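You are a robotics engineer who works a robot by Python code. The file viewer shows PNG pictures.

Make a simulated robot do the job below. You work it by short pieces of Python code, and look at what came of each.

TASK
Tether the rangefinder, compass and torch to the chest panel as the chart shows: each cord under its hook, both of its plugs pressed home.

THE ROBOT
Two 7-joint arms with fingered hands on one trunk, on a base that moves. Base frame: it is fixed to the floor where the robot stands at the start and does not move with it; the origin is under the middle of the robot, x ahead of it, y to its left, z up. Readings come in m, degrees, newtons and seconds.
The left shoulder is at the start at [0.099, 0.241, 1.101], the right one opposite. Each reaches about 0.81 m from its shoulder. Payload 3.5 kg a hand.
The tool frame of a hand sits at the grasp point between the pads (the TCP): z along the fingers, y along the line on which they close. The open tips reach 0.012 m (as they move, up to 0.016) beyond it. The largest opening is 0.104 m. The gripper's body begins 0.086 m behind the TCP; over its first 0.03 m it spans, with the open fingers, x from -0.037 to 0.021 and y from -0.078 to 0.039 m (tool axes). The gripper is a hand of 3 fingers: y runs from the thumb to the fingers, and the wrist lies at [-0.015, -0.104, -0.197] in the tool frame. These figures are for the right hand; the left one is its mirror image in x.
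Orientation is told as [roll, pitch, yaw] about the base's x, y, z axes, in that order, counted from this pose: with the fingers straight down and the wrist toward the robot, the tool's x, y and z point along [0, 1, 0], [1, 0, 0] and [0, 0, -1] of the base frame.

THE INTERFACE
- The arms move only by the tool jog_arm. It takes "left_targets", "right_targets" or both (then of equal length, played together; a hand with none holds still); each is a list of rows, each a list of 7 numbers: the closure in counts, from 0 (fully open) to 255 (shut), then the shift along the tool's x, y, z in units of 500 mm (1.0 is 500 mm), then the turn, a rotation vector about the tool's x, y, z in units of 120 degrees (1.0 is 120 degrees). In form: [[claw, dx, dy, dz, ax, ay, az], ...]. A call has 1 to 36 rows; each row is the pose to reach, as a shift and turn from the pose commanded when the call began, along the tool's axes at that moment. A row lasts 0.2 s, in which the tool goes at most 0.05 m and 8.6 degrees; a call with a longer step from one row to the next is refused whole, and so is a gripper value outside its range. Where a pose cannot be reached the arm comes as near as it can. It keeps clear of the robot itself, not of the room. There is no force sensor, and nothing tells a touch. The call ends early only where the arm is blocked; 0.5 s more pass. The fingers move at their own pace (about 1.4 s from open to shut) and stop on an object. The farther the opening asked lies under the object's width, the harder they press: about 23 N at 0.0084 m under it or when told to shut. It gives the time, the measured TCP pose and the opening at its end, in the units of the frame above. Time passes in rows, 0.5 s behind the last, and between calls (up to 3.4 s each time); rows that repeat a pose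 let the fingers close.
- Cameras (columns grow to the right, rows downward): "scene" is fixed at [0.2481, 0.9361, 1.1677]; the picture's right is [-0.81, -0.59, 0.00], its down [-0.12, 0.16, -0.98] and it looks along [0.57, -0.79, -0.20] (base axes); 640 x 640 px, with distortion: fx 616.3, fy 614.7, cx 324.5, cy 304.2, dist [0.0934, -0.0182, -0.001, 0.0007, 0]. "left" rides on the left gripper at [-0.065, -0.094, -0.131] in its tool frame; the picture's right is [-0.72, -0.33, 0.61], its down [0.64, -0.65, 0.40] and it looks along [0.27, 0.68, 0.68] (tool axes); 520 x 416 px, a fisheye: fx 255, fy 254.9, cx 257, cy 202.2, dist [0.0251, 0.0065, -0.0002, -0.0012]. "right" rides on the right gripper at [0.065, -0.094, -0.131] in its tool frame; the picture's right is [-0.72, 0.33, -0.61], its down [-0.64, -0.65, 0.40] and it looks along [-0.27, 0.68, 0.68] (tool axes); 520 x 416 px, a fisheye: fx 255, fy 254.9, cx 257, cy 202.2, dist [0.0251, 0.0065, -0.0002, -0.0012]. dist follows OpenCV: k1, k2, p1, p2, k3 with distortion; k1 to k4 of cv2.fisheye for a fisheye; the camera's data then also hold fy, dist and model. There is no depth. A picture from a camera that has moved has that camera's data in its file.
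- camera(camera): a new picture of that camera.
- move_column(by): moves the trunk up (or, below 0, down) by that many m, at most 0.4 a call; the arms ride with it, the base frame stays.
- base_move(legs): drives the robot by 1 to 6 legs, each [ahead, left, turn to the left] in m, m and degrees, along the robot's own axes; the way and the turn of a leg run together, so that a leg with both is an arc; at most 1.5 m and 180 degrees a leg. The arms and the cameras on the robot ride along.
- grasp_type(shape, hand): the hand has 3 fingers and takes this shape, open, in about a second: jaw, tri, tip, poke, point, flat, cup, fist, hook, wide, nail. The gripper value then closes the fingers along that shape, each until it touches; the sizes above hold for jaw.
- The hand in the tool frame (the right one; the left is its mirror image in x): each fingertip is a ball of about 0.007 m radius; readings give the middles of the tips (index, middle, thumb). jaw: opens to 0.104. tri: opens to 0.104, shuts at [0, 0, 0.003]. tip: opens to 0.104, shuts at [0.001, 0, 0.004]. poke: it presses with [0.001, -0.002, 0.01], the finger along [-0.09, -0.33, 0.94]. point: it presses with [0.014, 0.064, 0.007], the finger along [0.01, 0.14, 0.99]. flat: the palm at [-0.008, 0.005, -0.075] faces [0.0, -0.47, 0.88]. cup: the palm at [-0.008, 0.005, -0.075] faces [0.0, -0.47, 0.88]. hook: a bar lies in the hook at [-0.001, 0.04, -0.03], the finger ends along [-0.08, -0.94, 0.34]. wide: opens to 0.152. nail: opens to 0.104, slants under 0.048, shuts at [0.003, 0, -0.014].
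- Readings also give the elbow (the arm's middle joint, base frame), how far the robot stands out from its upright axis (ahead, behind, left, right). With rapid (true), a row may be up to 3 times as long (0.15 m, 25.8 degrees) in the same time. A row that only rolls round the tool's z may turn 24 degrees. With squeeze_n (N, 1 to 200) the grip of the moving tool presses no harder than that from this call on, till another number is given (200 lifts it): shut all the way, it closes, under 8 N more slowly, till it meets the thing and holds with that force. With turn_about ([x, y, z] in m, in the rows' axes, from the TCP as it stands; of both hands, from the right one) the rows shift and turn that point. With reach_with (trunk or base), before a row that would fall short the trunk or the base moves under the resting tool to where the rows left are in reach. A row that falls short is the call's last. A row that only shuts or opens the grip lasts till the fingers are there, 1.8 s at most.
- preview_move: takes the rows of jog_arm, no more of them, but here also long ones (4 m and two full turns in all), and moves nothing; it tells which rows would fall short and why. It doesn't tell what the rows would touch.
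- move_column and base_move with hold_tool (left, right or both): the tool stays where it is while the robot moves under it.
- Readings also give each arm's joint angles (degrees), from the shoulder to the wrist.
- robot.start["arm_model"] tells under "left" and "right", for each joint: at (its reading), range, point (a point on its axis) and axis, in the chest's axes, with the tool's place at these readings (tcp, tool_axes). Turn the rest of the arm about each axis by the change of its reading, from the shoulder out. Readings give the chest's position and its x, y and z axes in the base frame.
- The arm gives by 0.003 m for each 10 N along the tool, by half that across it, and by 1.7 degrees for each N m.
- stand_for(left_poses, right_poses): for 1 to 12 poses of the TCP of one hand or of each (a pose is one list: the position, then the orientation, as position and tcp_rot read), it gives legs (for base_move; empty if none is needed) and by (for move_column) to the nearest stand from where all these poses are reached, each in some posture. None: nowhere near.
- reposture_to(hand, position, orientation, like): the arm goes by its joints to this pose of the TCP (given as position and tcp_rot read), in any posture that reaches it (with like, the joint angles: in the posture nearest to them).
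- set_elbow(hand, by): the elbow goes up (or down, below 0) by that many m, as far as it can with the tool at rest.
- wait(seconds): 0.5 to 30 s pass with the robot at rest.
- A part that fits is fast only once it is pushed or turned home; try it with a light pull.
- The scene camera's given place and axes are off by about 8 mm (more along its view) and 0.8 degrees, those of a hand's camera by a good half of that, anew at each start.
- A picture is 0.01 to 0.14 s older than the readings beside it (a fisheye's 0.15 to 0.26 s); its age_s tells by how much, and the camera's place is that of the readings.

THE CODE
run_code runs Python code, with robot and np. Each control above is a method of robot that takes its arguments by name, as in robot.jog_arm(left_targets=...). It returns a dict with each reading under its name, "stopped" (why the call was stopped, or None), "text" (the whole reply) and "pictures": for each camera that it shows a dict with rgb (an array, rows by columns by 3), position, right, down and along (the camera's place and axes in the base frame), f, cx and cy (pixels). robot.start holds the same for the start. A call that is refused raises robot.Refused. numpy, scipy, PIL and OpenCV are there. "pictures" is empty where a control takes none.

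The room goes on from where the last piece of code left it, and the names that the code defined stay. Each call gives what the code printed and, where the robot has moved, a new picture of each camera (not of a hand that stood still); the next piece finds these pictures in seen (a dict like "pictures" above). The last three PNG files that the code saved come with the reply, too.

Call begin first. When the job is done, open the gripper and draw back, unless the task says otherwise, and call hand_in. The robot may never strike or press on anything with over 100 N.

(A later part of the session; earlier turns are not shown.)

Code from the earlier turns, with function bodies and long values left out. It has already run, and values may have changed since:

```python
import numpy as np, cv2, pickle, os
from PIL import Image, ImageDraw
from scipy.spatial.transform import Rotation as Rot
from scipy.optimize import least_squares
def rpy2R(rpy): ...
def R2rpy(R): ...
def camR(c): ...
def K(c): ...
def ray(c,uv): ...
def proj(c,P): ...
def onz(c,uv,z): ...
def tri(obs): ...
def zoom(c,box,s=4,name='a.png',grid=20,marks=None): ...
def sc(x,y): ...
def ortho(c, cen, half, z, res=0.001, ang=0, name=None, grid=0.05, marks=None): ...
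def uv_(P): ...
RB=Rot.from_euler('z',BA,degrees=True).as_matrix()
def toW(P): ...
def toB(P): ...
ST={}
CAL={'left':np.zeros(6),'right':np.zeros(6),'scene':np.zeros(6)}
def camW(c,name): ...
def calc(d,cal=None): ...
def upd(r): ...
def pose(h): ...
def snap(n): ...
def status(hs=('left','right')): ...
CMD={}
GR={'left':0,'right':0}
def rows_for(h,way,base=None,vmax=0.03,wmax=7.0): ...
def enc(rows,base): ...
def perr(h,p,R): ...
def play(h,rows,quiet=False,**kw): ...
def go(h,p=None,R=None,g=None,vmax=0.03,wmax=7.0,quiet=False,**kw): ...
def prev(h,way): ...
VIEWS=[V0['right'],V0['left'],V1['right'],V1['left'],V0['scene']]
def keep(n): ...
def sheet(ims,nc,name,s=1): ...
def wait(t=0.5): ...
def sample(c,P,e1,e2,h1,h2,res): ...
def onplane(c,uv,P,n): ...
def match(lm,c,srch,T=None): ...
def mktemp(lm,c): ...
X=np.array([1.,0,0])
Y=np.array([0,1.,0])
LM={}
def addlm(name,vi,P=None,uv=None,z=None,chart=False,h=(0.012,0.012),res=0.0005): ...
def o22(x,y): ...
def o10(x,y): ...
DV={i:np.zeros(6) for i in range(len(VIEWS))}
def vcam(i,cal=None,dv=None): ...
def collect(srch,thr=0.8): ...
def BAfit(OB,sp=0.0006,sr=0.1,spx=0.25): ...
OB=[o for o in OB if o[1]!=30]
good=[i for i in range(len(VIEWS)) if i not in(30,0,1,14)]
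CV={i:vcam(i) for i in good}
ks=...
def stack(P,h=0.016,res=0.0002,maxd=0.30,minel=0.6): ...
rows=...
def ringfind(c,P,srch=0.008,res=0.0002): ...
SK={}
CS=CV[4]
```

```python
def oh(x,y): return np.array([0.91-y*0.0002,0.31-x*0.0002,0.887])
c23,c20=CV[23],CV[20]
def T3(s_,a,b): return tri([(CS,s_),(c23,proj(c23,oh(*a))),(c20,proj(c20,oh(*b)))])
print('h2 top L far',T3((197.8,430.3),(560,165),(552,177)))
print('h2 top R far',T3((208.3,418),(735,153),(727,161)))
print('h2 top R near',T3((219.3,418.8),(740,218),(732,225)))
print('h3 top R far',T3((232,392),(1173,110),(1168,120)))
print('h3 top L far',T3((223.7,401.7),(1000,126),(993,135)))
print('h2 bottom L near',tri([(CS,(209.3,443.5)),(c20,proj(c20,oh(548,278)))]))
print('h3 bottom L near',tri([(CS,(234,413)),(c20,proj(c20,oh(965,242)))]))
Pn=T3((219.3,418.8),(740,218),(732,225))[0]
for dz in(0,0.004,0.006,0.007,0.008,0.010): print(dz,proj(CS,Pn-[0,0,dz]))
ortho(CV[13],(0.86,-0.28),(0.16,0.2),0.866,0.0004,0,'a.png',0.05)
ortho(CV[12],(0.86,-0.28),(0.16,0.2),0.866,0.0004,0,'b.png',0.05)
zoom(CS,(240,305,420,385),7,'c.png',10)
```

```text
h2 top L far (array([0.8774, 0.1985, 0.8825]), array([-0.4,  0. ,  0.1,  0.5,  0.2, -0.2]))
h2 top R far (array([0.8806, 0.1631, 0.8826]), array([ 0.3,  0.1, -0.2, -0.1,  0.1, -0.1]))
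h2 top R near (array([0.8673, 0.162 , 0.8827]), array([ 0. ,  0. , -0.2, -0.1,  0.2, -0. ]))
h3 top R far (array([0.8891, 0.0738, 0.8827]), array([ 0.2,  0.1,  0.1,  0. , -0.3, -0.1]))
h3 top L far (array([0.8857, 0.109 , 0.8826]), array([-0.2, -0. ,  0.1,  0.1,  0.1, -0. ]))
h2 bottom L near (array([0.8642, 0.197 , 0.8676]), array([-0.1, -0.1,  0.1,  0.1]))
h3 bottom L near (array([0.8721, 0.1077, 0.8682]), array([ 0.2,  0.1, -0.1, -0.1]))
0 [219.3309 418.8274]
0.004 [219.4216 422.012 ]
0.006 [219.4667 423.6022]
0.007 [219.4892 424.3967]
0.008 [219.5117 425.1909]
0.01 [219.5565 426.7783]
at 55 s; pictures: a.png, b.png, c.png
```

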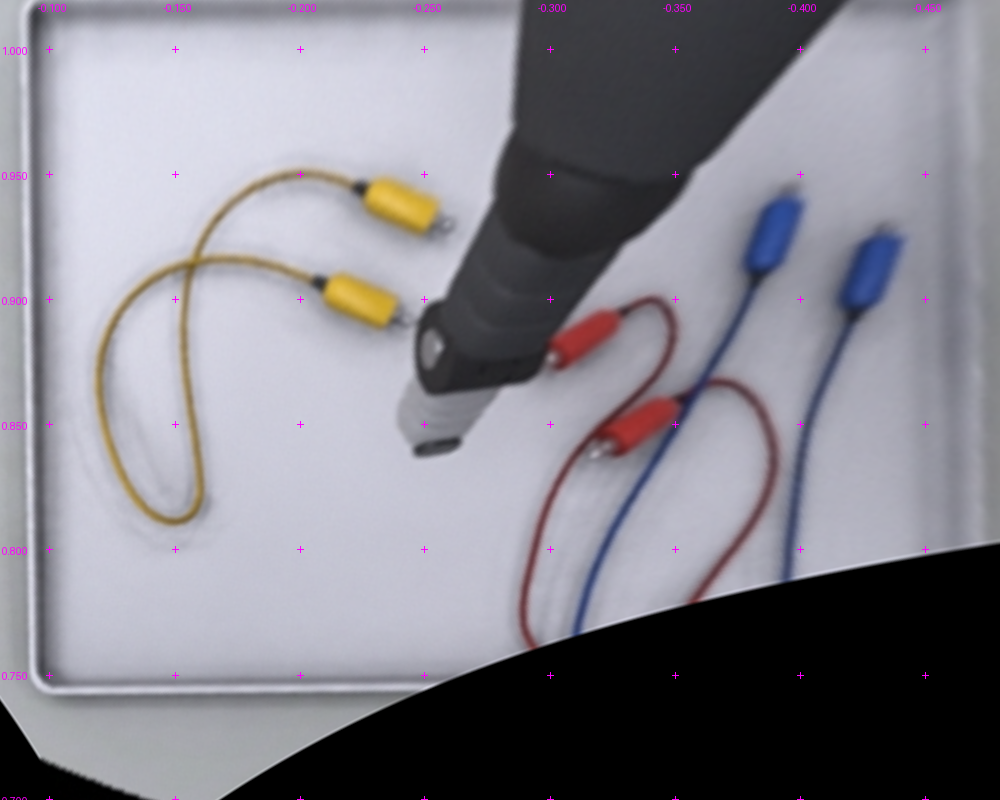

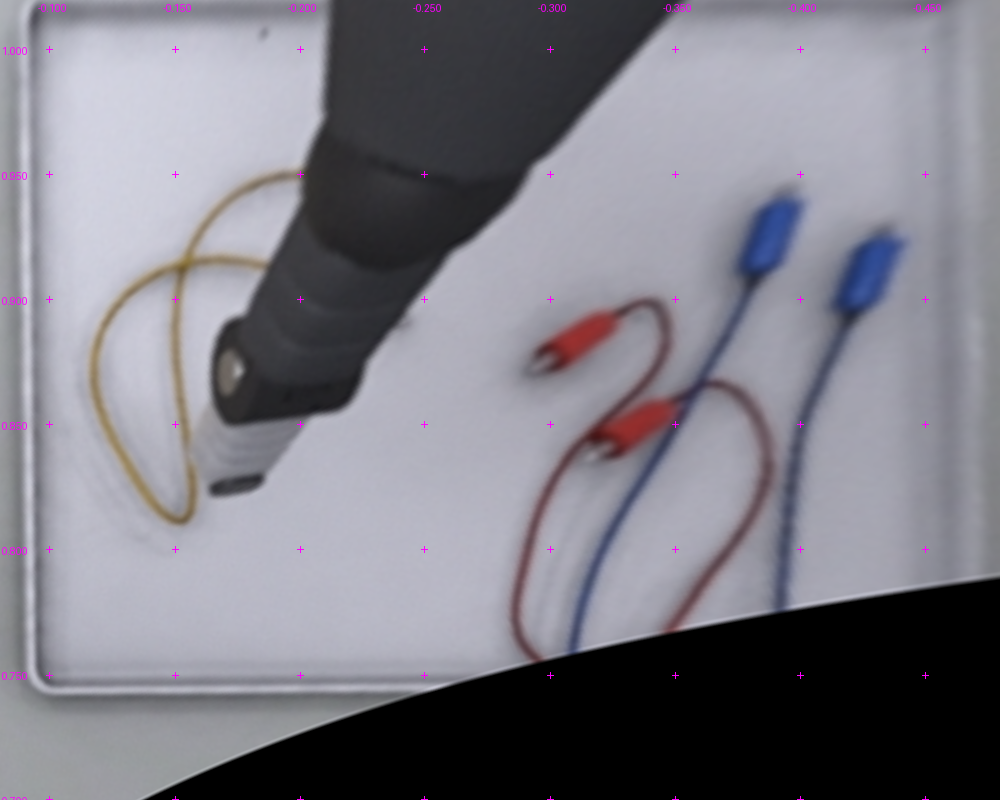

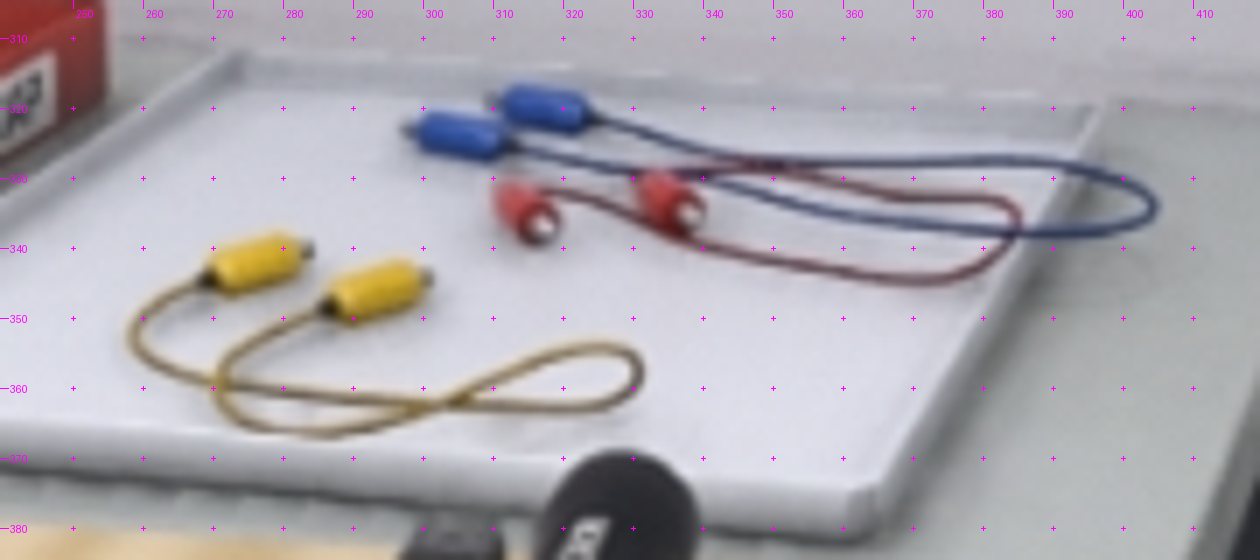

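```python
def shape(h,s_):
    r=upd(robot.grasp_type(shape=s_,hand=h)); GR[h]=0; return r
def grip(h,g,n=1,**kw):
    p,R=CMD.get(h,pose(h)); ok=play(h,[(p,R,g)]*n,True,**kw); print(h,'g',g,'gap',ST[h+'_finger_gap'],'tips',np.round(np.array(ST[h+'_fingertips'])*1000,1).tolist()); return ok
def crop(c,P,half,s=4,name=None,grid=None,marks=None):
    u=proj(c,P); return zoom(c,(u[0]-half,u[1]-half,int(u[0]-half)+2*half,int(u[1]-half)+2*half),s,name,grid,None if marks is None else proj(c,np.array(marks)))
def tips(h):
    p,R=pose(h); return p+np.array(ST[h+'_fingertips'])@R.T
go('left',(0.72,0.42,1.2),rpy2R((0,-20,-10)))
go('right',(0.80,0.30,1.0),rpy2R((0,-10,0)),reach_with='trunk')
status()
ims=[];ims2=[]
for sh in('tip','jaw','nail'):
    shape('right',sh)
    for g in(190,255):
        grip('right',g,2); cs=snap('scene'); cr=snap('right')
        ims.append(crop(cs,pose('right')[0]+[0,0,0.03],65,3,marks=tips('right'))); ims2.append(crop(cr,pose('right')[0],65,3,marks=tips('right')))
sheet(ims,3,'a.png'); sheet(ims2,3,'b.png')
```

```text
left at [0.719  0.4213 1.1993] err mm [-1.   1.3 -0.7] deg [ 0.2 -0.   0.2] gap 0.1038 elb [0.42 0.61 1.16] q [142  80 -77 118  92 -83  31]
OFF [ 0.0045 -0.0272  0.0039] [-0.  -0.  -0.4] 5 m and 0.0 degrees)
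right joints allow a turn about the tool's z of: [0.0, -100.0]
moved under the tool (ahead, left, up): [0.0, 0.0, 0.0]
trunk travel left (down, up): [-0.2, 0.554]
robot x, y, heading: [0.2143, 0.169, 21.3]
stands out: [0.616, 0.24, 0.599, 0.31]
chest position: [0.2899, 0.1958, 1.1061]
chest axes: [[0.9077, 0.3563, -0.2219], [-0.3654, 0.9308, -0.0002], [0.2065, 0.0812, 0.9751]]
left [0.719  0.4214 1.1993] rpy [  0.2 -20.   -9.8] gap 0.1038 jaw elb [0.415 0.609 1.16 ] q [143.8, 80.4, -78.4, 118.0, 92.4, -82.9, 31.5]
right [0.8045 0.2728 1.0039] rpy [  0.  -10.   -0.4] gap 0.104 jaw elb [ 0.614 -0.015  1.164] q [116.2, -23.5, -88.6, 61.6, 55.9, -88.5, 85.5]
t 58.9 base [0.2613 0.0787] -0.2 chest [0.3415 0.0759 1.1061] travel [-0.2, 0.554]
right g 190 gap 0.024 tips [[-0.4, 18.3, 4.1], [-9.6, -3.8, -47.1], [-0.5, -19.0, 2.4]]
right g 255 gap 0.0002 tips [[2.4, 3.7, 3.7], [-8.8, -3.9, -52.0], [-2.5, -4.5, 3.0]]
right g 190 gap 0.0253 tips [[5.6, 20.3, 3.9], [-11.0, 21.2, 4.0], [0.8, -20.8, 2.9]]
right g 255 gap 0.0002 tips [[1.7, 2.4, 4.2], [-11.9, 0.3, 1.9], [-2.0, -5.5, 2.5]]
right g 190 gap 0.027 tips [[1.5, 19.9, -14.3], [-8.6, -3.9, -46.0], [1.9, -20.9, -14.5]]
right g 255 gap 0.0 tips [[4.6, 2.8, -14.4], [-8.4, -4.1, -48.5], [1.9, -7.1, -15.1]]
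at 73 s; pictures: scene, right, left, a.png, b.png
```

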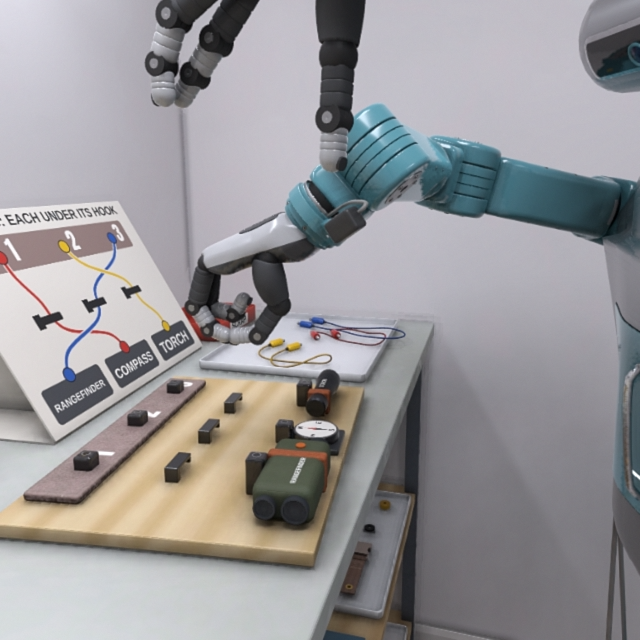

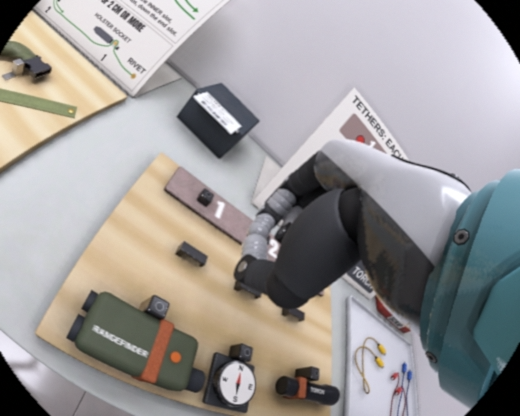

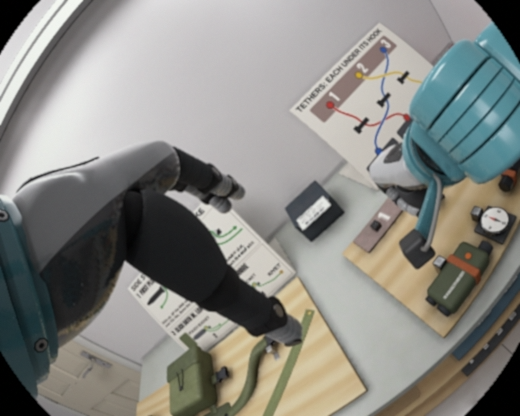

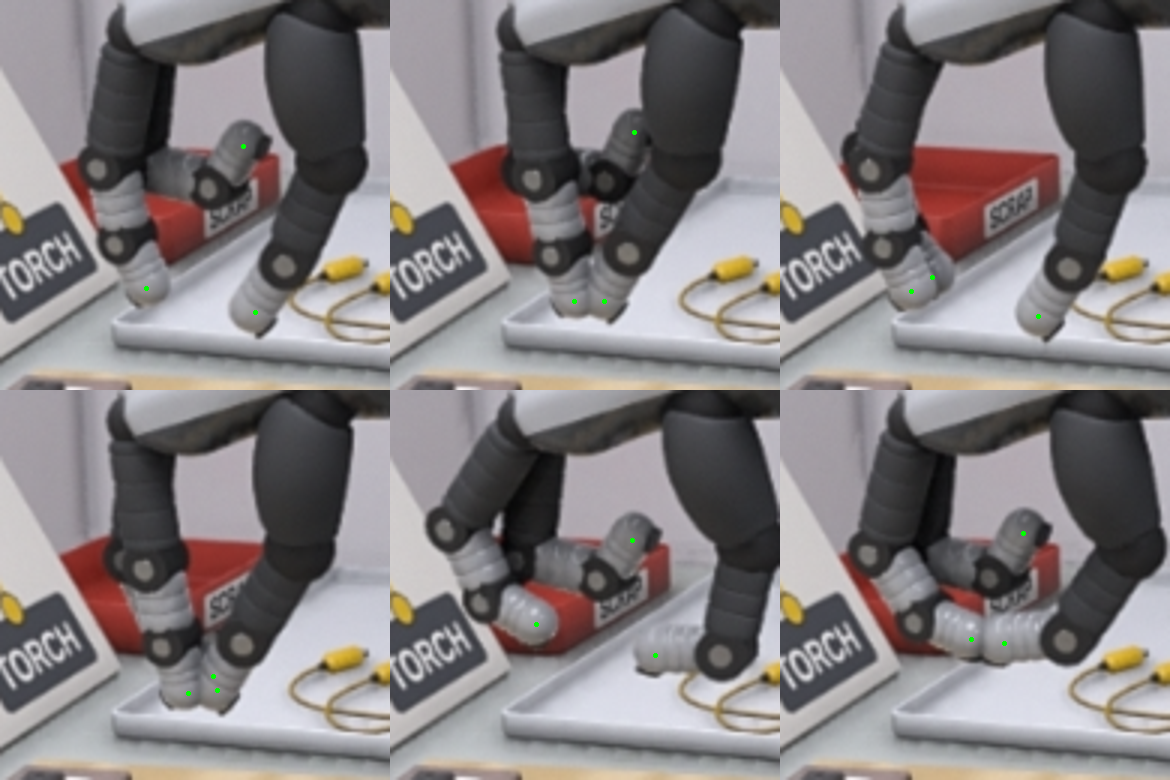

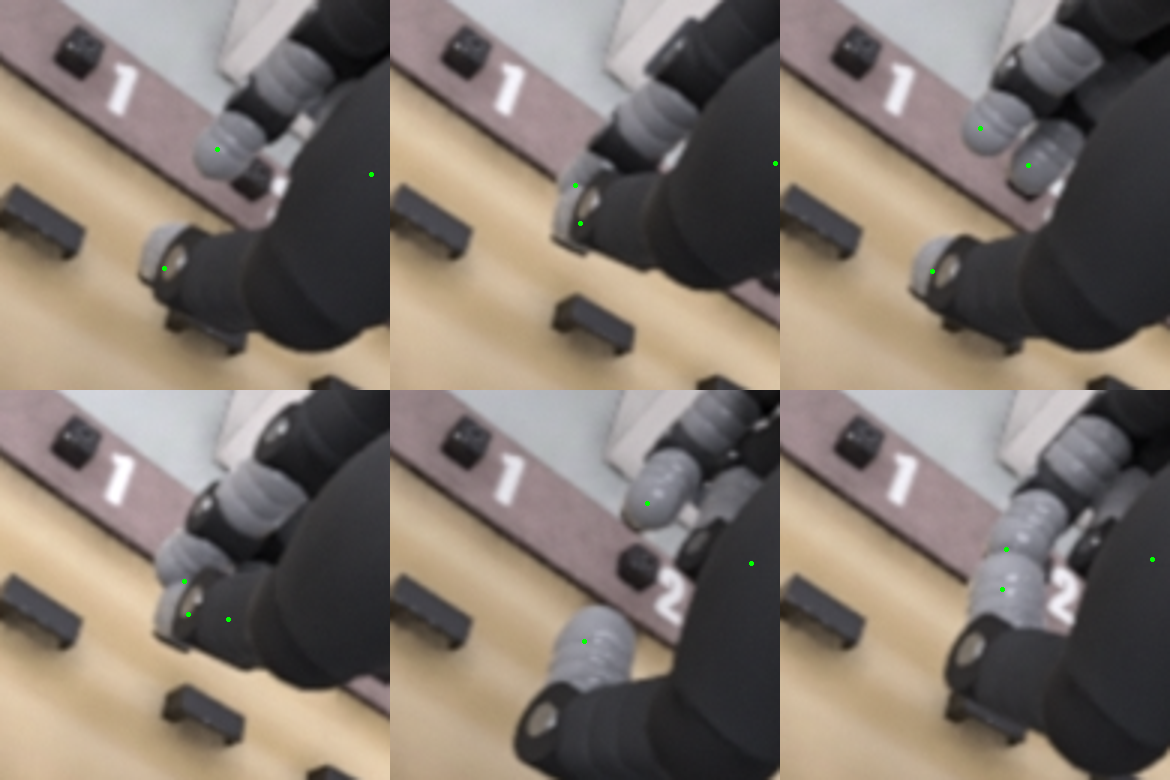

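```python
lib6=r'''
AM=robot.start['arm_model']
def chest():
    return toW(ST['chest position']), RB.T@np.array(ST['chest axes']).T
def rod(a,t):
    Kx=np.array([[0,-a[2],a[1]],[a[2],0,-a[0]],[-a[1],a[0],0]]); return np.eye(3)+np.sin(t)*Kx+(1-np.cos(t))*Kx@Kx
_AX={h:np.array(AM[h]['axis'])/np.linalg.norm(AM[h]['axis'],axis=1)[:,None] for h in AM}
def fk(h,q,ch=None):
    m=AM[h]; cp,cR=ch or chest(); R=np.eye(3); t=np.zeros(3); pts=[]; axs=[]
    for i in range(7):
        a=_AX[h][i]; p=np.array(m['point'][i]); pts.append(R@p+t); axs.append(R@a)
        Ri=rod(a,np.radians(q[i]-m['at'][i])); t=t+R@(p-Ri@p); R=R@Ri
    return cp+cR@(R@np.array(m['tcp'])+t), cR@R@np.array(m['tool_axes']).T, cp+np.array(pts)@cR.T, np.array(axs)@cR.T
def ik(h,p,R,q0,ch=None,w=0.0,it=60):
    lim=np.array(AM[h]['range']); q=np.array(q0,float); ch=ch or chest()
    for _ in range(it):
        pp,RR,pts,axs=fk(h,q,ch); e=np.r_[p-pp,0.2*Rot.from_matrix(R@RR.T).as_rotvec()]
        if np.linalg.norm(e)<2e-4: break
        J=np.r_[np.cross(axs,pp-pts).T,0.2*axs.T]
        dq=np.degrees(J.T@np.linalg.solve(J@J.T+1e-4*np.eye(6),e)); dq*=min(1,20/np.abs(dq).max())
        q=np.clip(q+dq,lim[:,0]+1,lim[:,1]-1)
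    return q,np.linalg.norm(e)
def sols(h,p,R,n=40,ch=None,seed=0):
    rng=np.random.default_rng(seed); lim=np.array(AM[h]['range']); out=[]
    for k in range(n):
        q0=np.array([100,35,-70,95,60,-80,60.])+rng.normal(size=7)*[25,25,35,15,70,50,80]; q0=np.clip(q0,lim[:,0]+5,lim[:,1]-5)
        q,e=ik(h,np.array(p),R,q0,ch)
        if e<1e-3:
            mg=np.minimum(q-lim[:,0],lim[:,1]-q).min(); pts=fk(h,q,ch)[2]; out.append((mg,q,pts[3],pts[5]))
    out.sort(key=lambda o:-o[0]); return out
def showsols(h,p,R,k=6,**kw):
    o=sols(h,p,R,**kw)
    print(h,np.round(p,3),np.round(R2rpy(R)),len(o))
    for s_ in o[:k]: print('  mg %.0f'%s_[0],np.round(s_[1]).astype(int),'elb',np.round(s_[2],2),'wr',np.round(s_[3],2))
    return o
def unit(v): v=np.array(v,float); return v/np.linalg.norm(v)
def Rpick(d,tilt,sgn):
    # d: pin direction (horizontal); tilt of fingers from vertical toward d; sgn=+1: y=Z x d (pin toward tool -x), -1: pin toward tool +x
    d=unit([d[0],d[1],0]); Z=np.array([0,0,1.]); a=np.radians(tilt); z=np.sin(a)*d-np.cos(a)*Z; y=sgn*np.cross(Z,d)
    return np.stack([np.cross(y,z),y,z],1)
'''
open('lib.py','a').write(lib6); exec(lib6)
for h in('left','right'):
    f=fk(h,ST[h+'_joint angles']); print(f[0]-pose(h)[0],np.degrees(Rot.from_matrix(f[1]@pose(h)[1].T).as_rotvec()),f[2][3],toW(ST[h+'_elbow']))
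for sg in(1,-1):
    showsols('right',(0.925,-0.388,0.867),Rpick((0.92,-0.38),45,sg),8)
showsols('right',SK['s3']+[0,0,0.02],rpy2R((45,0,0)))
showsols('right',SK['sC']+[0,0,0.02],rpy2R((45,0,0)))
showsols('left',SK['sR']+[0,0,0.02],rpy2R((-45,0,0)))
showsols('left',SK['s2']+[0,0,0.02],rpy2R((-45,0,0)))
```

```text
[-0.0001 -0.0016  0.0004] [-0.038  -0.0212 -0.0342] [0.4167 0.6088 1.1572] [0.4153 0.6087 1.16  ]
[ 0.001  -0.0018  0.001 ] [0.0543 0.0722 0.1181] [ 0.6187 -0.0185  1.1637] [ 0.6139 -0.0145  1.1637]
right [ 0.925 -0.388  0.867] [-45.   0.  68.] 33
  mg 68 [ 54  60 -31  75  91 -47 -90] elb [ 0.49 -0.42  0.99] wr [ 0.77 -0.44  1.02]
  mg 68 [ 54  60 -31  75  91 -47 -90] elb [ 0.49 -0.42  0.99] wr [ 0.77 -0.44  1.02]
  mg 68 [ 59  63 -41  75  96 -42 -91] elb [ 0.49 -0.43  1.01] wr [ 0.77 -0.44  1.02]
  mg 66 [ 61  64 -45  75  98 -41 -91] elb [ 0.49 -0.43  1.02] wr [ 0.77 -0.44  1.02]
  mg 63 [ 65  65 -51  75 101 -39 -92] elb [ 0.49 -0.43  1.03] wr [ 0.77 -0.44  1.02]
  mg 63 [ 65  66 -51  75 101 -39 -92] elb [ 0.49 -0.43  1.03] wr [ 0.77 -0.44  1.02]
  mg 61 [ 49  54 -18  75  83 -54 -91] elb [ 0.49 -0.4   0.97] wr [ 0.77 -0.44  1.02]
  mg 61 [ 67  66 -55  75 103 -37 -92] elb [ 0.49 -0.43  1.03] wr [ 0.77 -0.44  1.02]
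right [ 0.925 -0.388  0.867] [  45.    0. -112.] 31
  mg 28 [ 52   7   4  80 -44 -87 111] elb [ 0.57 -0.21  0.89] wr [ 0.83 -0.23  1.  ]
  mg 26 [ 52   3   9  80 -49 -84 107] elb [ 0.57 -0.19  0.89] wr [ 0.83 -0.23  1.  ]
  mg 22 [ 52  17  -8  80 -32 -93 119] elb [ 0.57 -0.25  0.89] wr [ 0.83 -0.23  1.  ]
  mg 21 [ 52  18 -11  80 -30 -94 120] elb [ 0.57 -0.26  0.9 ] wr [ 0.83 -0.23  1.  ]
  mg 19 [ 54  -4  18  80 -56 -78 103] elb [ 0.58 -0.16  0.89] wr [ 0.83 -0.23  1.  ]
  mg 18 [ 53  23 -17  80 -24 -97 124] elb [ 0.56 -0.27  0.91] wr [ 0.83 -0.23  1.  ]
  mg 17 [ 55  -6  22  80 -59 -75 101] elb [ 0.58 -0.14  0.9 ] wr [ 0.83 -0.23  1.  ]
  mg 16 [ 55  -7  23  80 -60 -75 101] elb [ 0.58 -0.14  0.9 ] wr [ 0.83 -0.23  1.  ]
right [0.972 0.075 0.911] [45.  0.  0.] 38
  mg 45 [ 96  22 -90  66  83 -29  62] elb [ 0.65 -0.25  1.07] wr [ 0.87 -0.07  1.04]
  mg 45 [ 96  22 -90  66  83 -30  62] elb [ 0.65 -0.25  1.07] wr [ 0.87 -0.07  1.04]
  mg 44 [ 94  21 -87  66  81 -31  61] elb [ 0.65 -0.25  1.06] wr [ 0.87 -0.07  1.04]
  mg 44 [ 93  21 -84  66  79 -33  61] elb [ 0.65 -0.25  1.05] wr [ 0.87 -0.07  1.04]
  mg 44 [ 99  21 -96  66  87 -26  62] elb [ 0.65 -0.25  1.08] wr [ 0.87 -0.07  1.04]
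  mg 44 [ 90  21 -79  66  76 -35  60] elb [ 0.65 -0.25  1.04] wr [ 0.87 -0.07  1.04]
right [0.785 0.168 0.911] [45.  0.  0.] 38
  mg 32 [ 62  15 -57 112  28 -70  89] elb [ 0.6  -0.22  0.92] wr [0.68 0.02 1.04]
  mg 32 [ 71  20 -68 112  31 -65  99] elb [ 0.62 -0.24  0.96] wr [0.68 0.02 1.04]
  mg 32 [ 64  16 -59 112  29 -69  91] elb [ 0.6  -0.23  0.93] wr [0.68 0.02 1.04]
  mg 32 [ 77  22 -74 112  32 -62 105] elb [ 0.63 -0.25  0.98] wr [0.68 0.02 1.04]
  mg 32 [ 60  13 -54 112  27 -72  86] elb [ 0.59 -0.21  0.91] wr [0.68 0.02 1.04]
  mg 32 [ 66  17 -61 112  29 -68  94] elb [ 0.61 -0.23  0.94] wr [0.68 0.02 1.04]
left [0.774 0.283 0.925] [-45.   0.   0.] 36
  mg 22 [ 87  78 -82 122  82 -30  61] elb [0.45 0.6  1.08] wr [0.67 0.43 1.05]
  mg 22 [ 57  74 -48 122  80 -38  58] elb [0.45 0.6  1.04] wr [0.67 0.43 1.05]
  mg 22 [ 45  70 -33 122  78 -44  56] elb [0.44 0.59 1.02] wr [0.67 0.43 1.05]
  mg 22 [ 80  78 -74 122  81 -31  60] elb [0.45 0.6  1.07] wr [0.67 0.43 1.05]
  mg 22 [ 36  63 -20 122  76 -52  54] elb [0.44 0.58 0.98] wr [0.67 0.43 1.05]
  mg 22 [ 61  75 -52 122  80 -37  59] elb [0.45 0.6  1.05] wr [0.67 0.43 1.05]
left [0.962 0.185 0.911] [-45.   0.   0.] 37
  mg 60 [ 91  37 -82  73  92 -33  46] elb [0.61 0.47 1.05] wr [0.86 0.33 1.04]
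  mg 60 [ 88  37 -77  73  89 -36  45] elb [0.61 0.47 1.04] wr [0.86 0.33 1.04]
  mg 59 [ 88  36 -76  73  88 -36  45] elb [0.61 0.47 1.04] wr [0.86 0.33 1.04]
  mg 59 [ 85  36 -71  73  85 -39  45] elb [0.61 0.47 1.03] wr [0.86 0.33 1.04]
  mg 59 [ 95  37 -88  73  96 -30  45] elb [0.62 0.48 1.07] wr [0.86 0.33 1.04]
  mg 58 [ 84  35 -69  73  84 -40  45] elb [0.61 0.47 1.03] wr [0.86 0.33 1.04]
at 73 s; pictures: none, as the robot has not moved
```

```python
shape('right','tip'); grip('right',150)
go('right',(0.80,0.0,1.08),rpy2R((0,-20,0)))
r=upd(robot.move_column(by=0.06)); CMD.clear()
r=upd(robot.base_move(legs=[[0.05,0.06,0]])); CMD.clear(); status(); print(ST['stands out'])
Rp=Rpick((0.92,-0.38),45,1)
showsols('right',(0.925,-0.388,0.867),Rp,12)
showsols('right',(0.90,-0.25,1.02),Rp,6)
prev('right',[((0.88,-0.15,1.05),Rp),((0.925,-0.388,0.95),Rp),((0.925,-0.388,0.867),Rp)])
```

```text
right g 150 gap 0.0415 tips [[-0.4, 27.7, 4.2], [-9.5, -4.1, -47.3], [-0.7, -29.8, 3.0]]
right at [0.799  0.0049 1.0818] err mm [-1.   4.9  1.8] deg [ 0.2 -0.1  0.3] gap 0.042 elb [ 0.62 -0.29  1.2 ] q [123  30 -84 121  56 -94  87]
left [0.7711 0.4784 1.2574] rpy [  0.2 -20.   -9.9] gap 0.1038 jaw elb [0.502 0.657 1.19 ] q [101.9, 71.4, -36.2, 115.0, 83.5, -92.7, 30.2]
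right [0.8509 0.0616 1.1393] rpy [  0.  -20.    0.2] gap 0.042 tip elb [ 0.678 -0.193  1.143] q [92.6, 21.6, -56.3, 116.3, 36.1, -109.8, 65.7]
t 81.2 base [0.3117 0.1362] -0.2 chest [0.3702 0.1367 1.1656] travel [-0.259, 0.495]
[0.58, 0.24, 0.595, 0.397]
right [ 0.925 -0.388  0.867] [-45.   0.  68.] 33
  mg 62 [ 74  70 -83  64 -36  31  52] elb [ 0.51 -0.38  1.11] wr [ 0.77 -0.44  1.02]
  mg 61 [  38   54  -13   64   94  -52 -111] elb [ 0.5  -0.35  1.02] wr [ 0.77 -0.44  1.02]
  mg 61 [  39   55  -14   64   95  -51 -111] elb [ 0.5  -0.35  1.02] wr [ 0.77 -0.44  1.02]
  mg 61 [ 76  70 -86  64 -33  31  51] elb [ 0.51 -0.38  1.11] wr [ 0.77 -0.44  1.02]
  mg 60 [  38   52   -8   64   90  -55 -110] elb [ 0.5  -0.34  1.01] wr [ 0.77 -0.44  1.02]
  mg 59 [  43   60  -27   64  105  -45 -112] elb [ 0.5  -0.36  1.04] wr [ 0.77 -0.44  1.02]
  mg 58 [ 77  70 -89  64 -32  30  50] elb [ 0.51 -0.38  1.11] wr [ 0.77 -0.44  1.02]
  mg 54 [  37   46    1   64   81  -61 -111] elb [ 0.51 -0.32  0.99] wr [ 0.77 -0.44  1.02]
  mg 54 [  37   46    2   64   81  -61 -111] elb [ 0.51 -0.32  0.99] wr [ 0.77 -0.44  1.02]
  mg 52 [  37   44    5   64   77  -63 -112] elb [ 0.51 -0.32  0.99] wr [ 0.77 -0.44  1.02]
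  mg 51 [ 83  70 -96  64 -26  30  47] elb [ 0.51 -0.38  1.12] wr [ 0.77 -0.44  1.02]
  mg 49 [  48   64  -40   64  115  -41 -115] elb [ 0.5  -0.37  1.06] wr [ 0.77 -0.44  1.02]
right [ 0.9  -0.25  1.02] [-45.   0.  68.] 35
  mg 40 [106  78 -96 104  89 -34 -56] elb [ 0.48 -0.39  1.17] wr [ 0.74 -0.3   1.17]
  mg 40 [ 73  76 -58 104  84 -42 -57] elb [ 0.48 -0.39  1.13] wr [ 0.74 -0.3   1.17]
  mg 40 [ 92  78 -80 104  87 -38 -56] elb [ 0.48 -0.39  1.16] wr [ 0.74 -0.3   1.17]
  mg 40 [ 75  77 -60 104  84 -42 -57] elb [ 0.48 -0.39  1.14] wr [ 0.74 -0.3   1.17]
  mg 40 [ 66  75 -49 104  83 -45 -57] elb [ 0.48 -0.39  1.12] wr [ 0.74 -0.3   1.17]
  mg 40 [ 69  76 -52 104  83 -44 -57] elb [ 0.48 -0.39  1.13] wr [ 0.74 -0.3   1.17]
12 every row is in reach
right fingertips at the last pose, as now bent (base frame): [[1.005, 0.006, 0.864], [0.975, -0.026, 0.906], [1.004, -0.053, 0.865]]
at 81 s; pictures: scene, right, left
```

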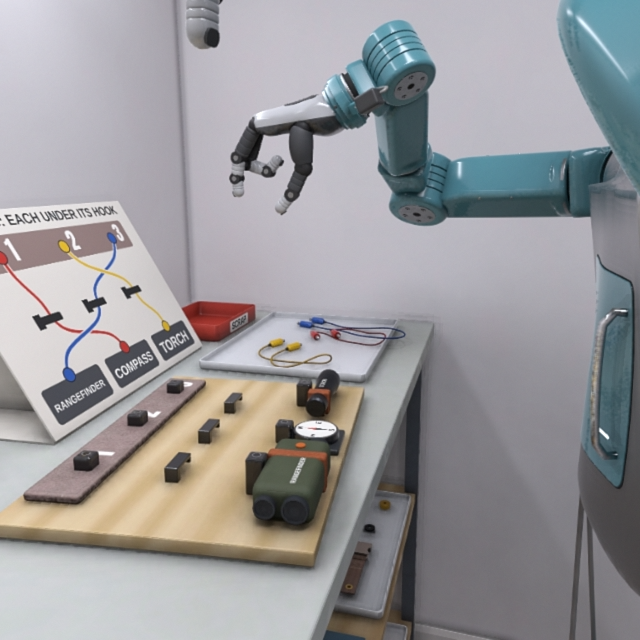

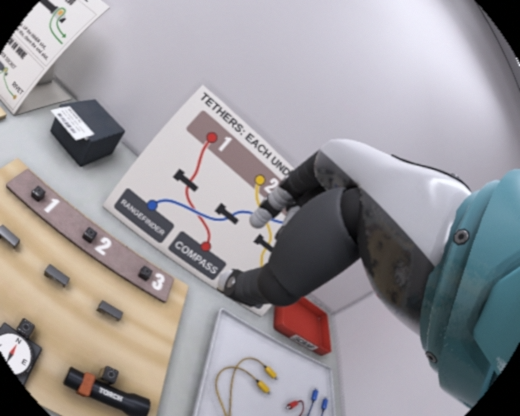

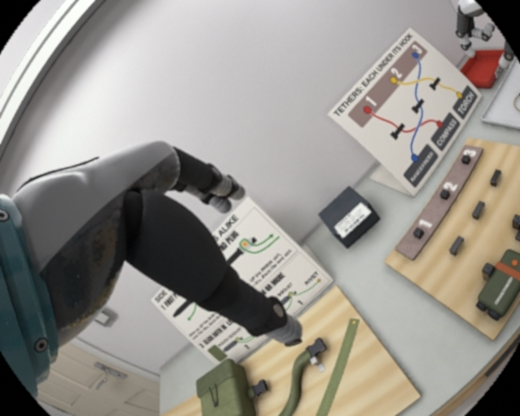

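```python
def wallgap():
    b=ST['robot x, y, heading']; return toW([b[0],b[1],0])[1]-ST['stands out'][3]+0.535
go('right',(0.88,-0.12,1.05),Rp); print(wallgap())
go('right',(0.91,-0.25,0.99),Rp); print(wallgap())
ca=snap('right')
go('right',(0.92,-0.33,0.95),Rp); print(wallgap())
cb=snap('right')
sheet([Image.fromarray(c['rgb']) for c in(ca,cb)],2,'a.png',1.5)
```

```text
right at [ 0.8777 -0.1222  1.0494] err mm [-2.3 -2.2 -0.6] deg [0.2 0.1 0.1] gap 0.042 elb [ 0.53 -0.37  1.13] q [ 84  66 -64 120  62 -55 -25]
0.09556920625168458
right at [ 0.9059 -0.2512  0.9904] err mm [-4.1 -1.2  0.4] deg [0.2 0.1 0. ] gap 0.042 elb [ 0.48 -0.39  1.13] q [ 75  76 -64 102  84 -37 -59]
0.08056920625168457
right at [ 0.918  -0.3311  0.9521] err mm [-2.  -1.1  2.1] deg [0.3 0.1 0. ] gap 0.042 elb [ 0.48 -0.39  1.12] q [ 68  75 -61  85 107 -35 -89]
0.08056920625168457
at 87 s; pictures: scene, right, a.png
```

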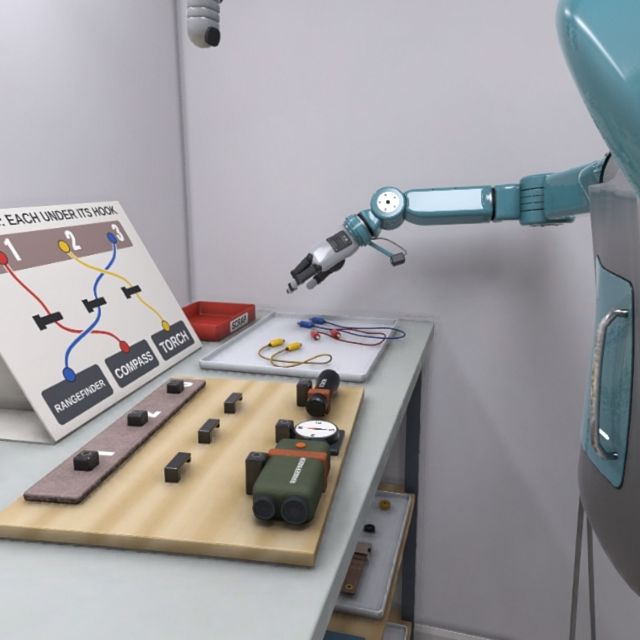

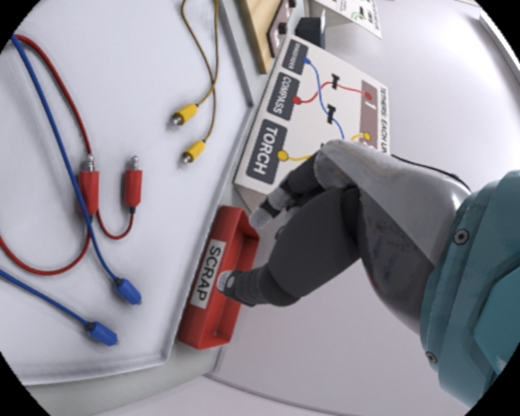

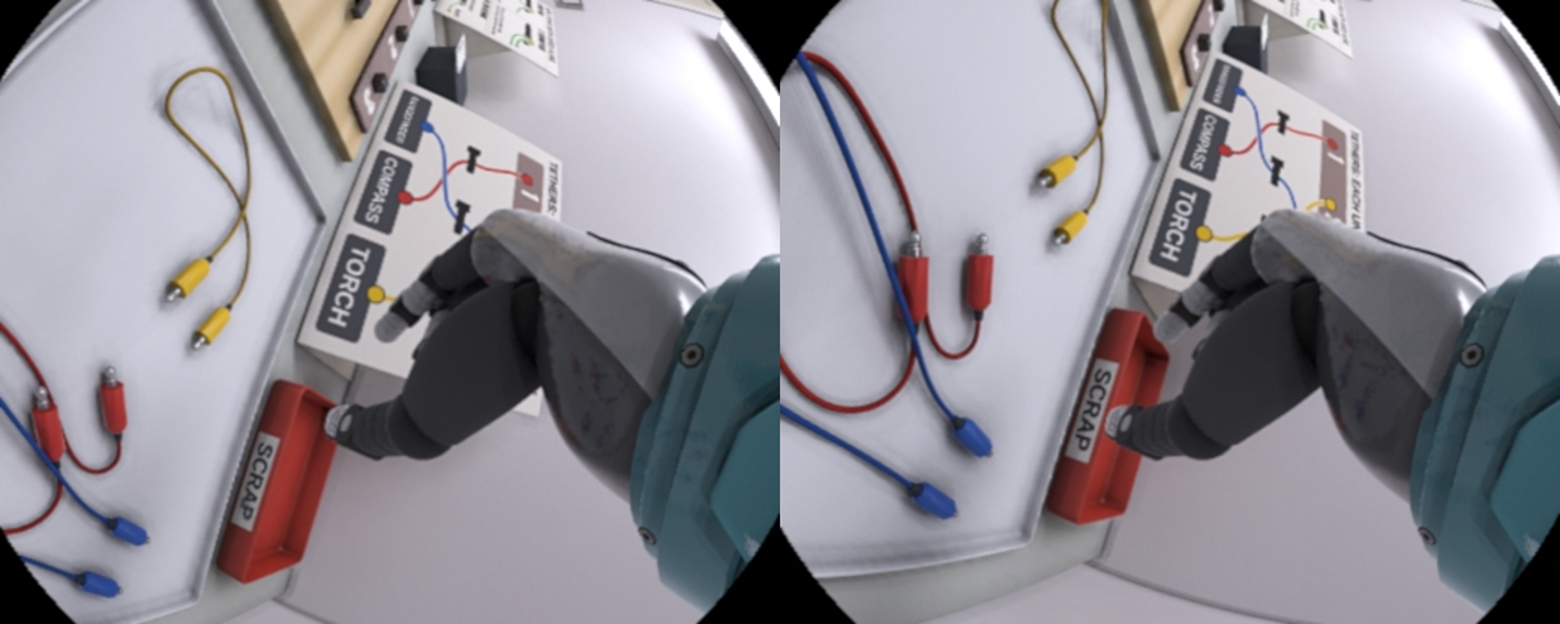

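```python
def locate(c,srch=0.005,thr=0.85,verbose=True):
    ob=[]
    for k,lm in LM.items():
        m=match(lm,c,srch)
        if m is not None and m[1]>thr: ob.append((lm['P'],m[0]))
    if not ob: 
        if verbose: print('no landmarks')
        return c
    Pp=np.array([o[0] for o in ob]); U=np.array([o[1] for o in ob]); cal=CAL[c['name']]
    f=lambda x: np.r_[((proj(calc(c,cal+x),Pp)-U)/0.2).ravel(),x/np.r_[[0.0006]*3,[np.radians(0.1)]*3]]
    r=least_squares(f,np.zeros(6),loss='soft_l1',f_scale=2,x_scale=0.001); d=calc(c,cal+r.x)
    if verbose: print('locate',c['name'],len(ob),'shift mm',np.round((d['position']-calc(c)['position'])*1000,1),'deg',np.round(np.degrees(r.x[3:]),2),'rms',np.round(0.2*r.fun[:-6].std(),2))
    return d
for k,lm in LM.items(): mktemp(lm,vcam(lm['vi']))
ca=locate(ca); cb=locate(cb)
zoom(cb,(110,145,160,245),10,'a.png',10)
zoom(ca,(50,235,100,325),10,'b.png',10)
ortho(cb,(0.88,-0.315),0.03,0.866,0.00008,0,'c.png',0.01)
```

```text
locate right 10 shift mm [-0.1 -0.7 -0.5] deg [-0.1  -0.07  0.01] rms 0.11
locate right 9 shift mm [ 0.5 -0.3  0.6] deg [-0.18  0.05  0.17] rms 0.08
at 87 s; pictures: a.png, b.png, c.png
```

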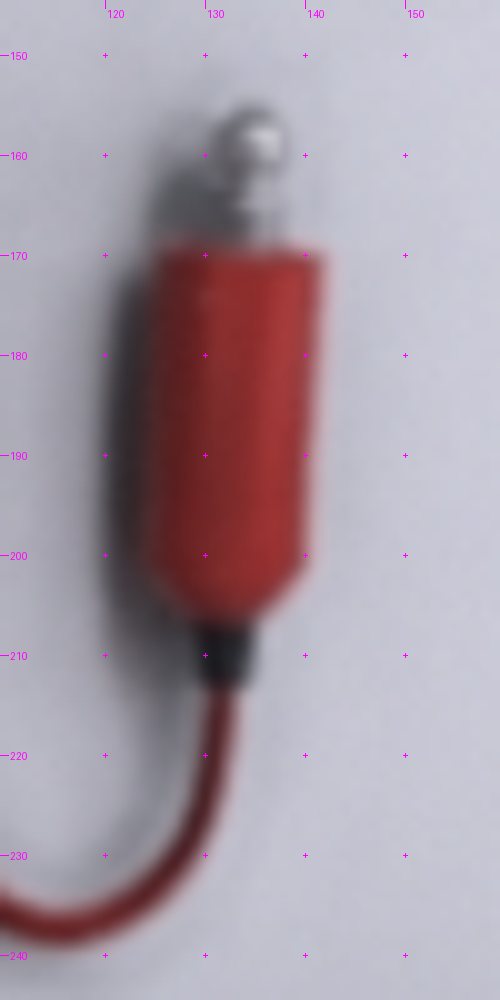

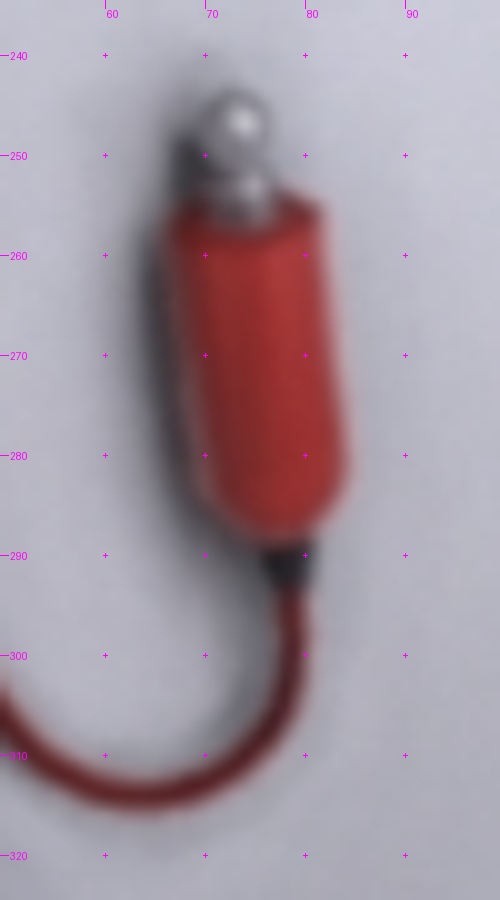

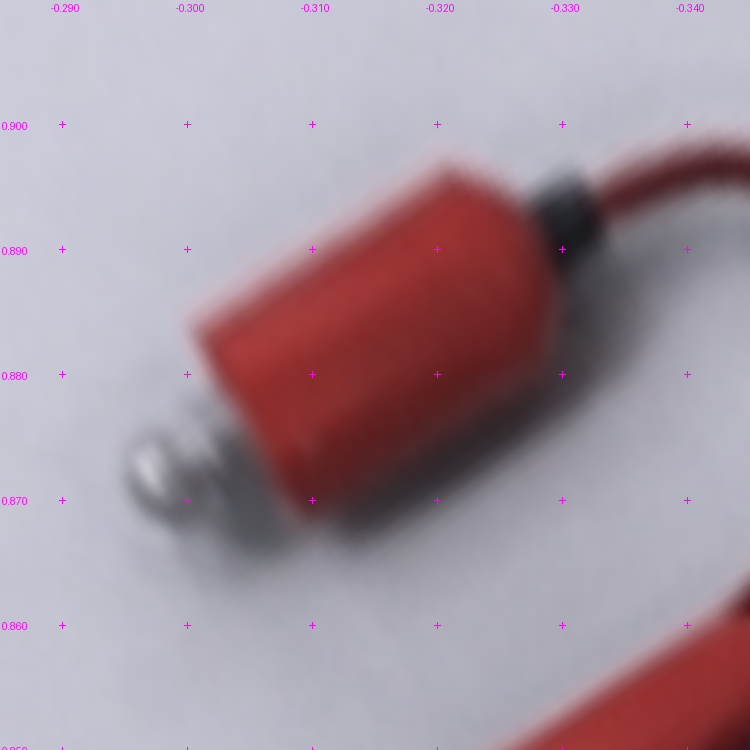

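```python
lib7=r'''
from scipy.spatial import ConvexHull
from scipy import ndimage as ndi
SHP=[0.0058,0.023,0.027,0.003]
def colscore(rgb,col):
    f=rgb.astype(np.float32); r,g,b=f[...,0],f[...,1],f[...,2]
    if col=='r': return r-np.maximum(g,b)*1.0-1.0*np.maximum(g-b,0)
    if col=='b': return b-r-0.0*g
    if col=='y': return np.minimum(r,g)-b
def basis(d):
    a=np.cross(d,[0,0,1.]) if abs(d[2])<0.9 else np.cross(d,[1.,0,0]); a/=np.linalg.norm(a); return a,np.cross(d,a)
_T=np.linspace(0,2*np.pi,32,endpoint=False)
def plugpts(F,d,shp=None):
    r,L1,L2,r2=shp if shp is not None else SHP; a,b=basis(d); ring=np.cos(_T)[:,None]*a+np.sin(_T)[:,None]*b
    return np.r_[F+r*ring,F-L1*d+r*ring,F-L2*d+r2*ring]
def sdist(uvh,pts):
    H=ConvexHull(uvh); return (pts@H.equations[:,:2].T+H.equations[:,2]).max(1)
def edgepts(c,col,F,d,pad=5,s=4):
    uvh=proj(c,plugpts(F,d)); x0,y0=np.floor(uvh.min(0)-pad-3).astype(int); x1,y1=np.ceil(uvh.max(0)+pad+3).astype(int)
    H,W=c['rgb'].shape[:2]; x0=max(x0,0); y0=max(y0,0); x1=min(x1,W); y1=min(y1,H)
    if x1-x0<6 or y1-y0<6: return None
    im=cv2.resize(c['rgb'][y0:y1,x0:x1].astype(np.float32),None,fx=s,fy=s,interpolation=cv2.INTER_CUBIC)
    sc_=colscore(im,col); top=np.percentile(sc_,97)
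    if top<30: return None
    bg=np.clip(cv2.erode(sc_,np.ones((5*s,5*s))),0,0.55*top); loc=cv2.dilate(sc_,np.ones((4*s+1,4*s+1)))
    m=((sc_>(0.5*loc+0.5*bg))&(sc_>0.3*top)|(sc_>0.75*top)).astype(np.uint8)
    rp=0.0021*c['f']/np.linalg.norm(F-c['position'])*s; k=int(2*rp)|1
    m=ndi.binary_fill_holes(m).astype(np.uint8)
    mo=cv2.morphologyEx(m,cv2.MORPH_OPEN,cv2.getStructuringElement(cv2.MORPH_ELLIPSE,(k,k)))
    m=m&cv2.dilate(mo,np.ones((s+1,s+1)))
    cs,_=cv2.findContours(m,cv2.RETR_EXTERNAL,cv2.CHAIN_APPROX_NONE); out=[]
    for q in cs:
        q=q[:,0,:].astype(float); p=(q+.5)/s-.5+[x0,y0]
        if len(p)>12 and sdist(uvh,p.mean(0)[None])[0]<pad*0.6: out.append(p[::2][sdist(uvh,p[::2])<pad+2])
    return np.concatenate(out) if out else None
def fitplug(cams,col,F,d,shape=False,pad=5,name=None,prior=None,rounds=2,verbose=True):
    F=np.array(F,float); d=unit(d); shp=np.array(SHP)
    for rd in range(rounds):
        E=[(c,edgepts(c,col,F,d,pad)) for c in cams]; E=[e for e in E if e[1] is not None and len(e[1])>5]
        a,b=basis(d)
        def un(x): 
            dd=unit(d+a*x[3]/0.013+b*x[4]/0.013); return F-0.013*d+x[:3]+0.013*dd,dd,(shp+x[5:9] if shape else shp)
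        for fs in(1.5,0.5):
            def f(x):
                F_,d_,s_=un(x); P=plugpts(F_,d_,s_); out=[]
                for c,p in E:
                    e=sdist(proj(c,P),p)+0.12
                    out.append(np.where(e<0,-fs*np.sqrt(np.log1p((e/fs)**2)*0.5+1e-12)/np.sqrt(1+(e/(4*fs))**2*0),np.sqrt(2*fs*fs*(np.sqrt(1+(e/fs)**2)-1)+1e-12)))
                out.append(x/0.01)
                if prior: out.append(np.atleast_1d(prior(F_,d_)))
                return np.concatenate(out)
            r=least_squares(f,np.zeros(9 if shape else 5) if fs==1.5 else r.x,x_scale=0.001,diff_step=None,max_nfev=40)
        F,d,shp=un(r.x)
    if name:
        ims=[]
        for c,p in E:
            uvh=proj(c,plugpts(F,d,shp)); cen=uvh.mean(0); half=int(max(14,0.030*c['f']/np.linalg.norm(F-c['position']))); S=max(2,int(400/(2*half)))
            x0,y0=int(cen[0]-half),int(cen[1]-half); im=zoom(c,(x0,y0,x0+2*half,y0+2*half),S,None,None); dr=ImageDraw.Draw(im)
            tf=lambda q:[tuple(v) for v in (np.atleast_2d(q)-[x0,y0]+.5)*S]
            hv=uvh[ConvexHull(uvh).vertices]; dr.line(tf(np.r_[hv,hv[:1]]),fill=(0,255,0)); dr.point(tf(p),fill=(255,255,255))
            t=tf(proj(c,F+0.0072*d))[0]; dr.ellipse([t[0]-2,t[1]-2,t[0]+2,t[1]+2],fill=(255,0,255))
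            ims.append(im.resize((400,400)))
        sheet(ims,min(4,len(ims)),name)
    if verbose: print('plug',col,'F',F,'d',np.round(d,3),'mid',F-0.0125*d,'n',len(E),'med',np.round([np.median(np.abs(sdist(proj(c,plugpts(F,d,shp)),p))) for c,p in E],2),shp*1000 if shape else '')
    return F,d
def sheet(ims,nc,name,s=1):
    w,h=ims[0].size; nr=(len(ims)+nc-1)//nc; o=Image.new('RGB',(w*nc,h*nr))
    for i,m in enumerate(ims): o.paste(m,((i%nc)*w,(i//nc)*h))
    if s!=1: o=o.resize((int(o.width*s),int(o.height*s)),Image.BICUBIC)
    o.save(name)
'''
open('lib.py','a').write(lib7); exec(lib7)
c14=vcam(14)
PL={}
PL['rA']=fitplug([ca,cb,c14,CS,CV[12]],'r',(0.876,-0.303,0.866),(-0.55,0.83,0),True,name='a.png')
PL['yB']=fitplug([ca,cb,c14,CV[13],CS],'y',(0.893,-0.237,0.866),(-0.38,-0.92,0),True,name='b.png')
PL['bA']=fitplug([ca,cb,CV[13],CV[12],CS],'b',(0.936,-0.392,0.866),(0.92,-0.38,0),True,name='c.png')
```

```text
plug r F [ 0.8791 -0.304   0.8624] d [-0.559  0.829  0.021] mid [ 0.8861 -0.3143  0.8621] n 5 med [0.17 0.24 0.76 0.74 0.8 ] [ 6.3104 23.0119 26.8007  4.75  ]
plug y F [ 0.8965 -0.2367  0.8622] d [-0.394 -0.919 -0.026] mid [ 0.9014 -0.2252  0.8626] n 5 med [0.19 0.45 0.21 0.23 0.37] [ 6.0741 22.7727 27.7145  3.424 ]
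plug b F [ 0.9373 -0.3957  0.8631] d [ 0.933 -0.339 -0.118] mid [ 0.9257 -0.3915  0.8645] n 5 med [0.33 0.48 0.59 0.75 0.71] [ 6.432  24.0764 44.9124  2.5824]
at 87 s; pictures: a.png, b.png, c.png
```

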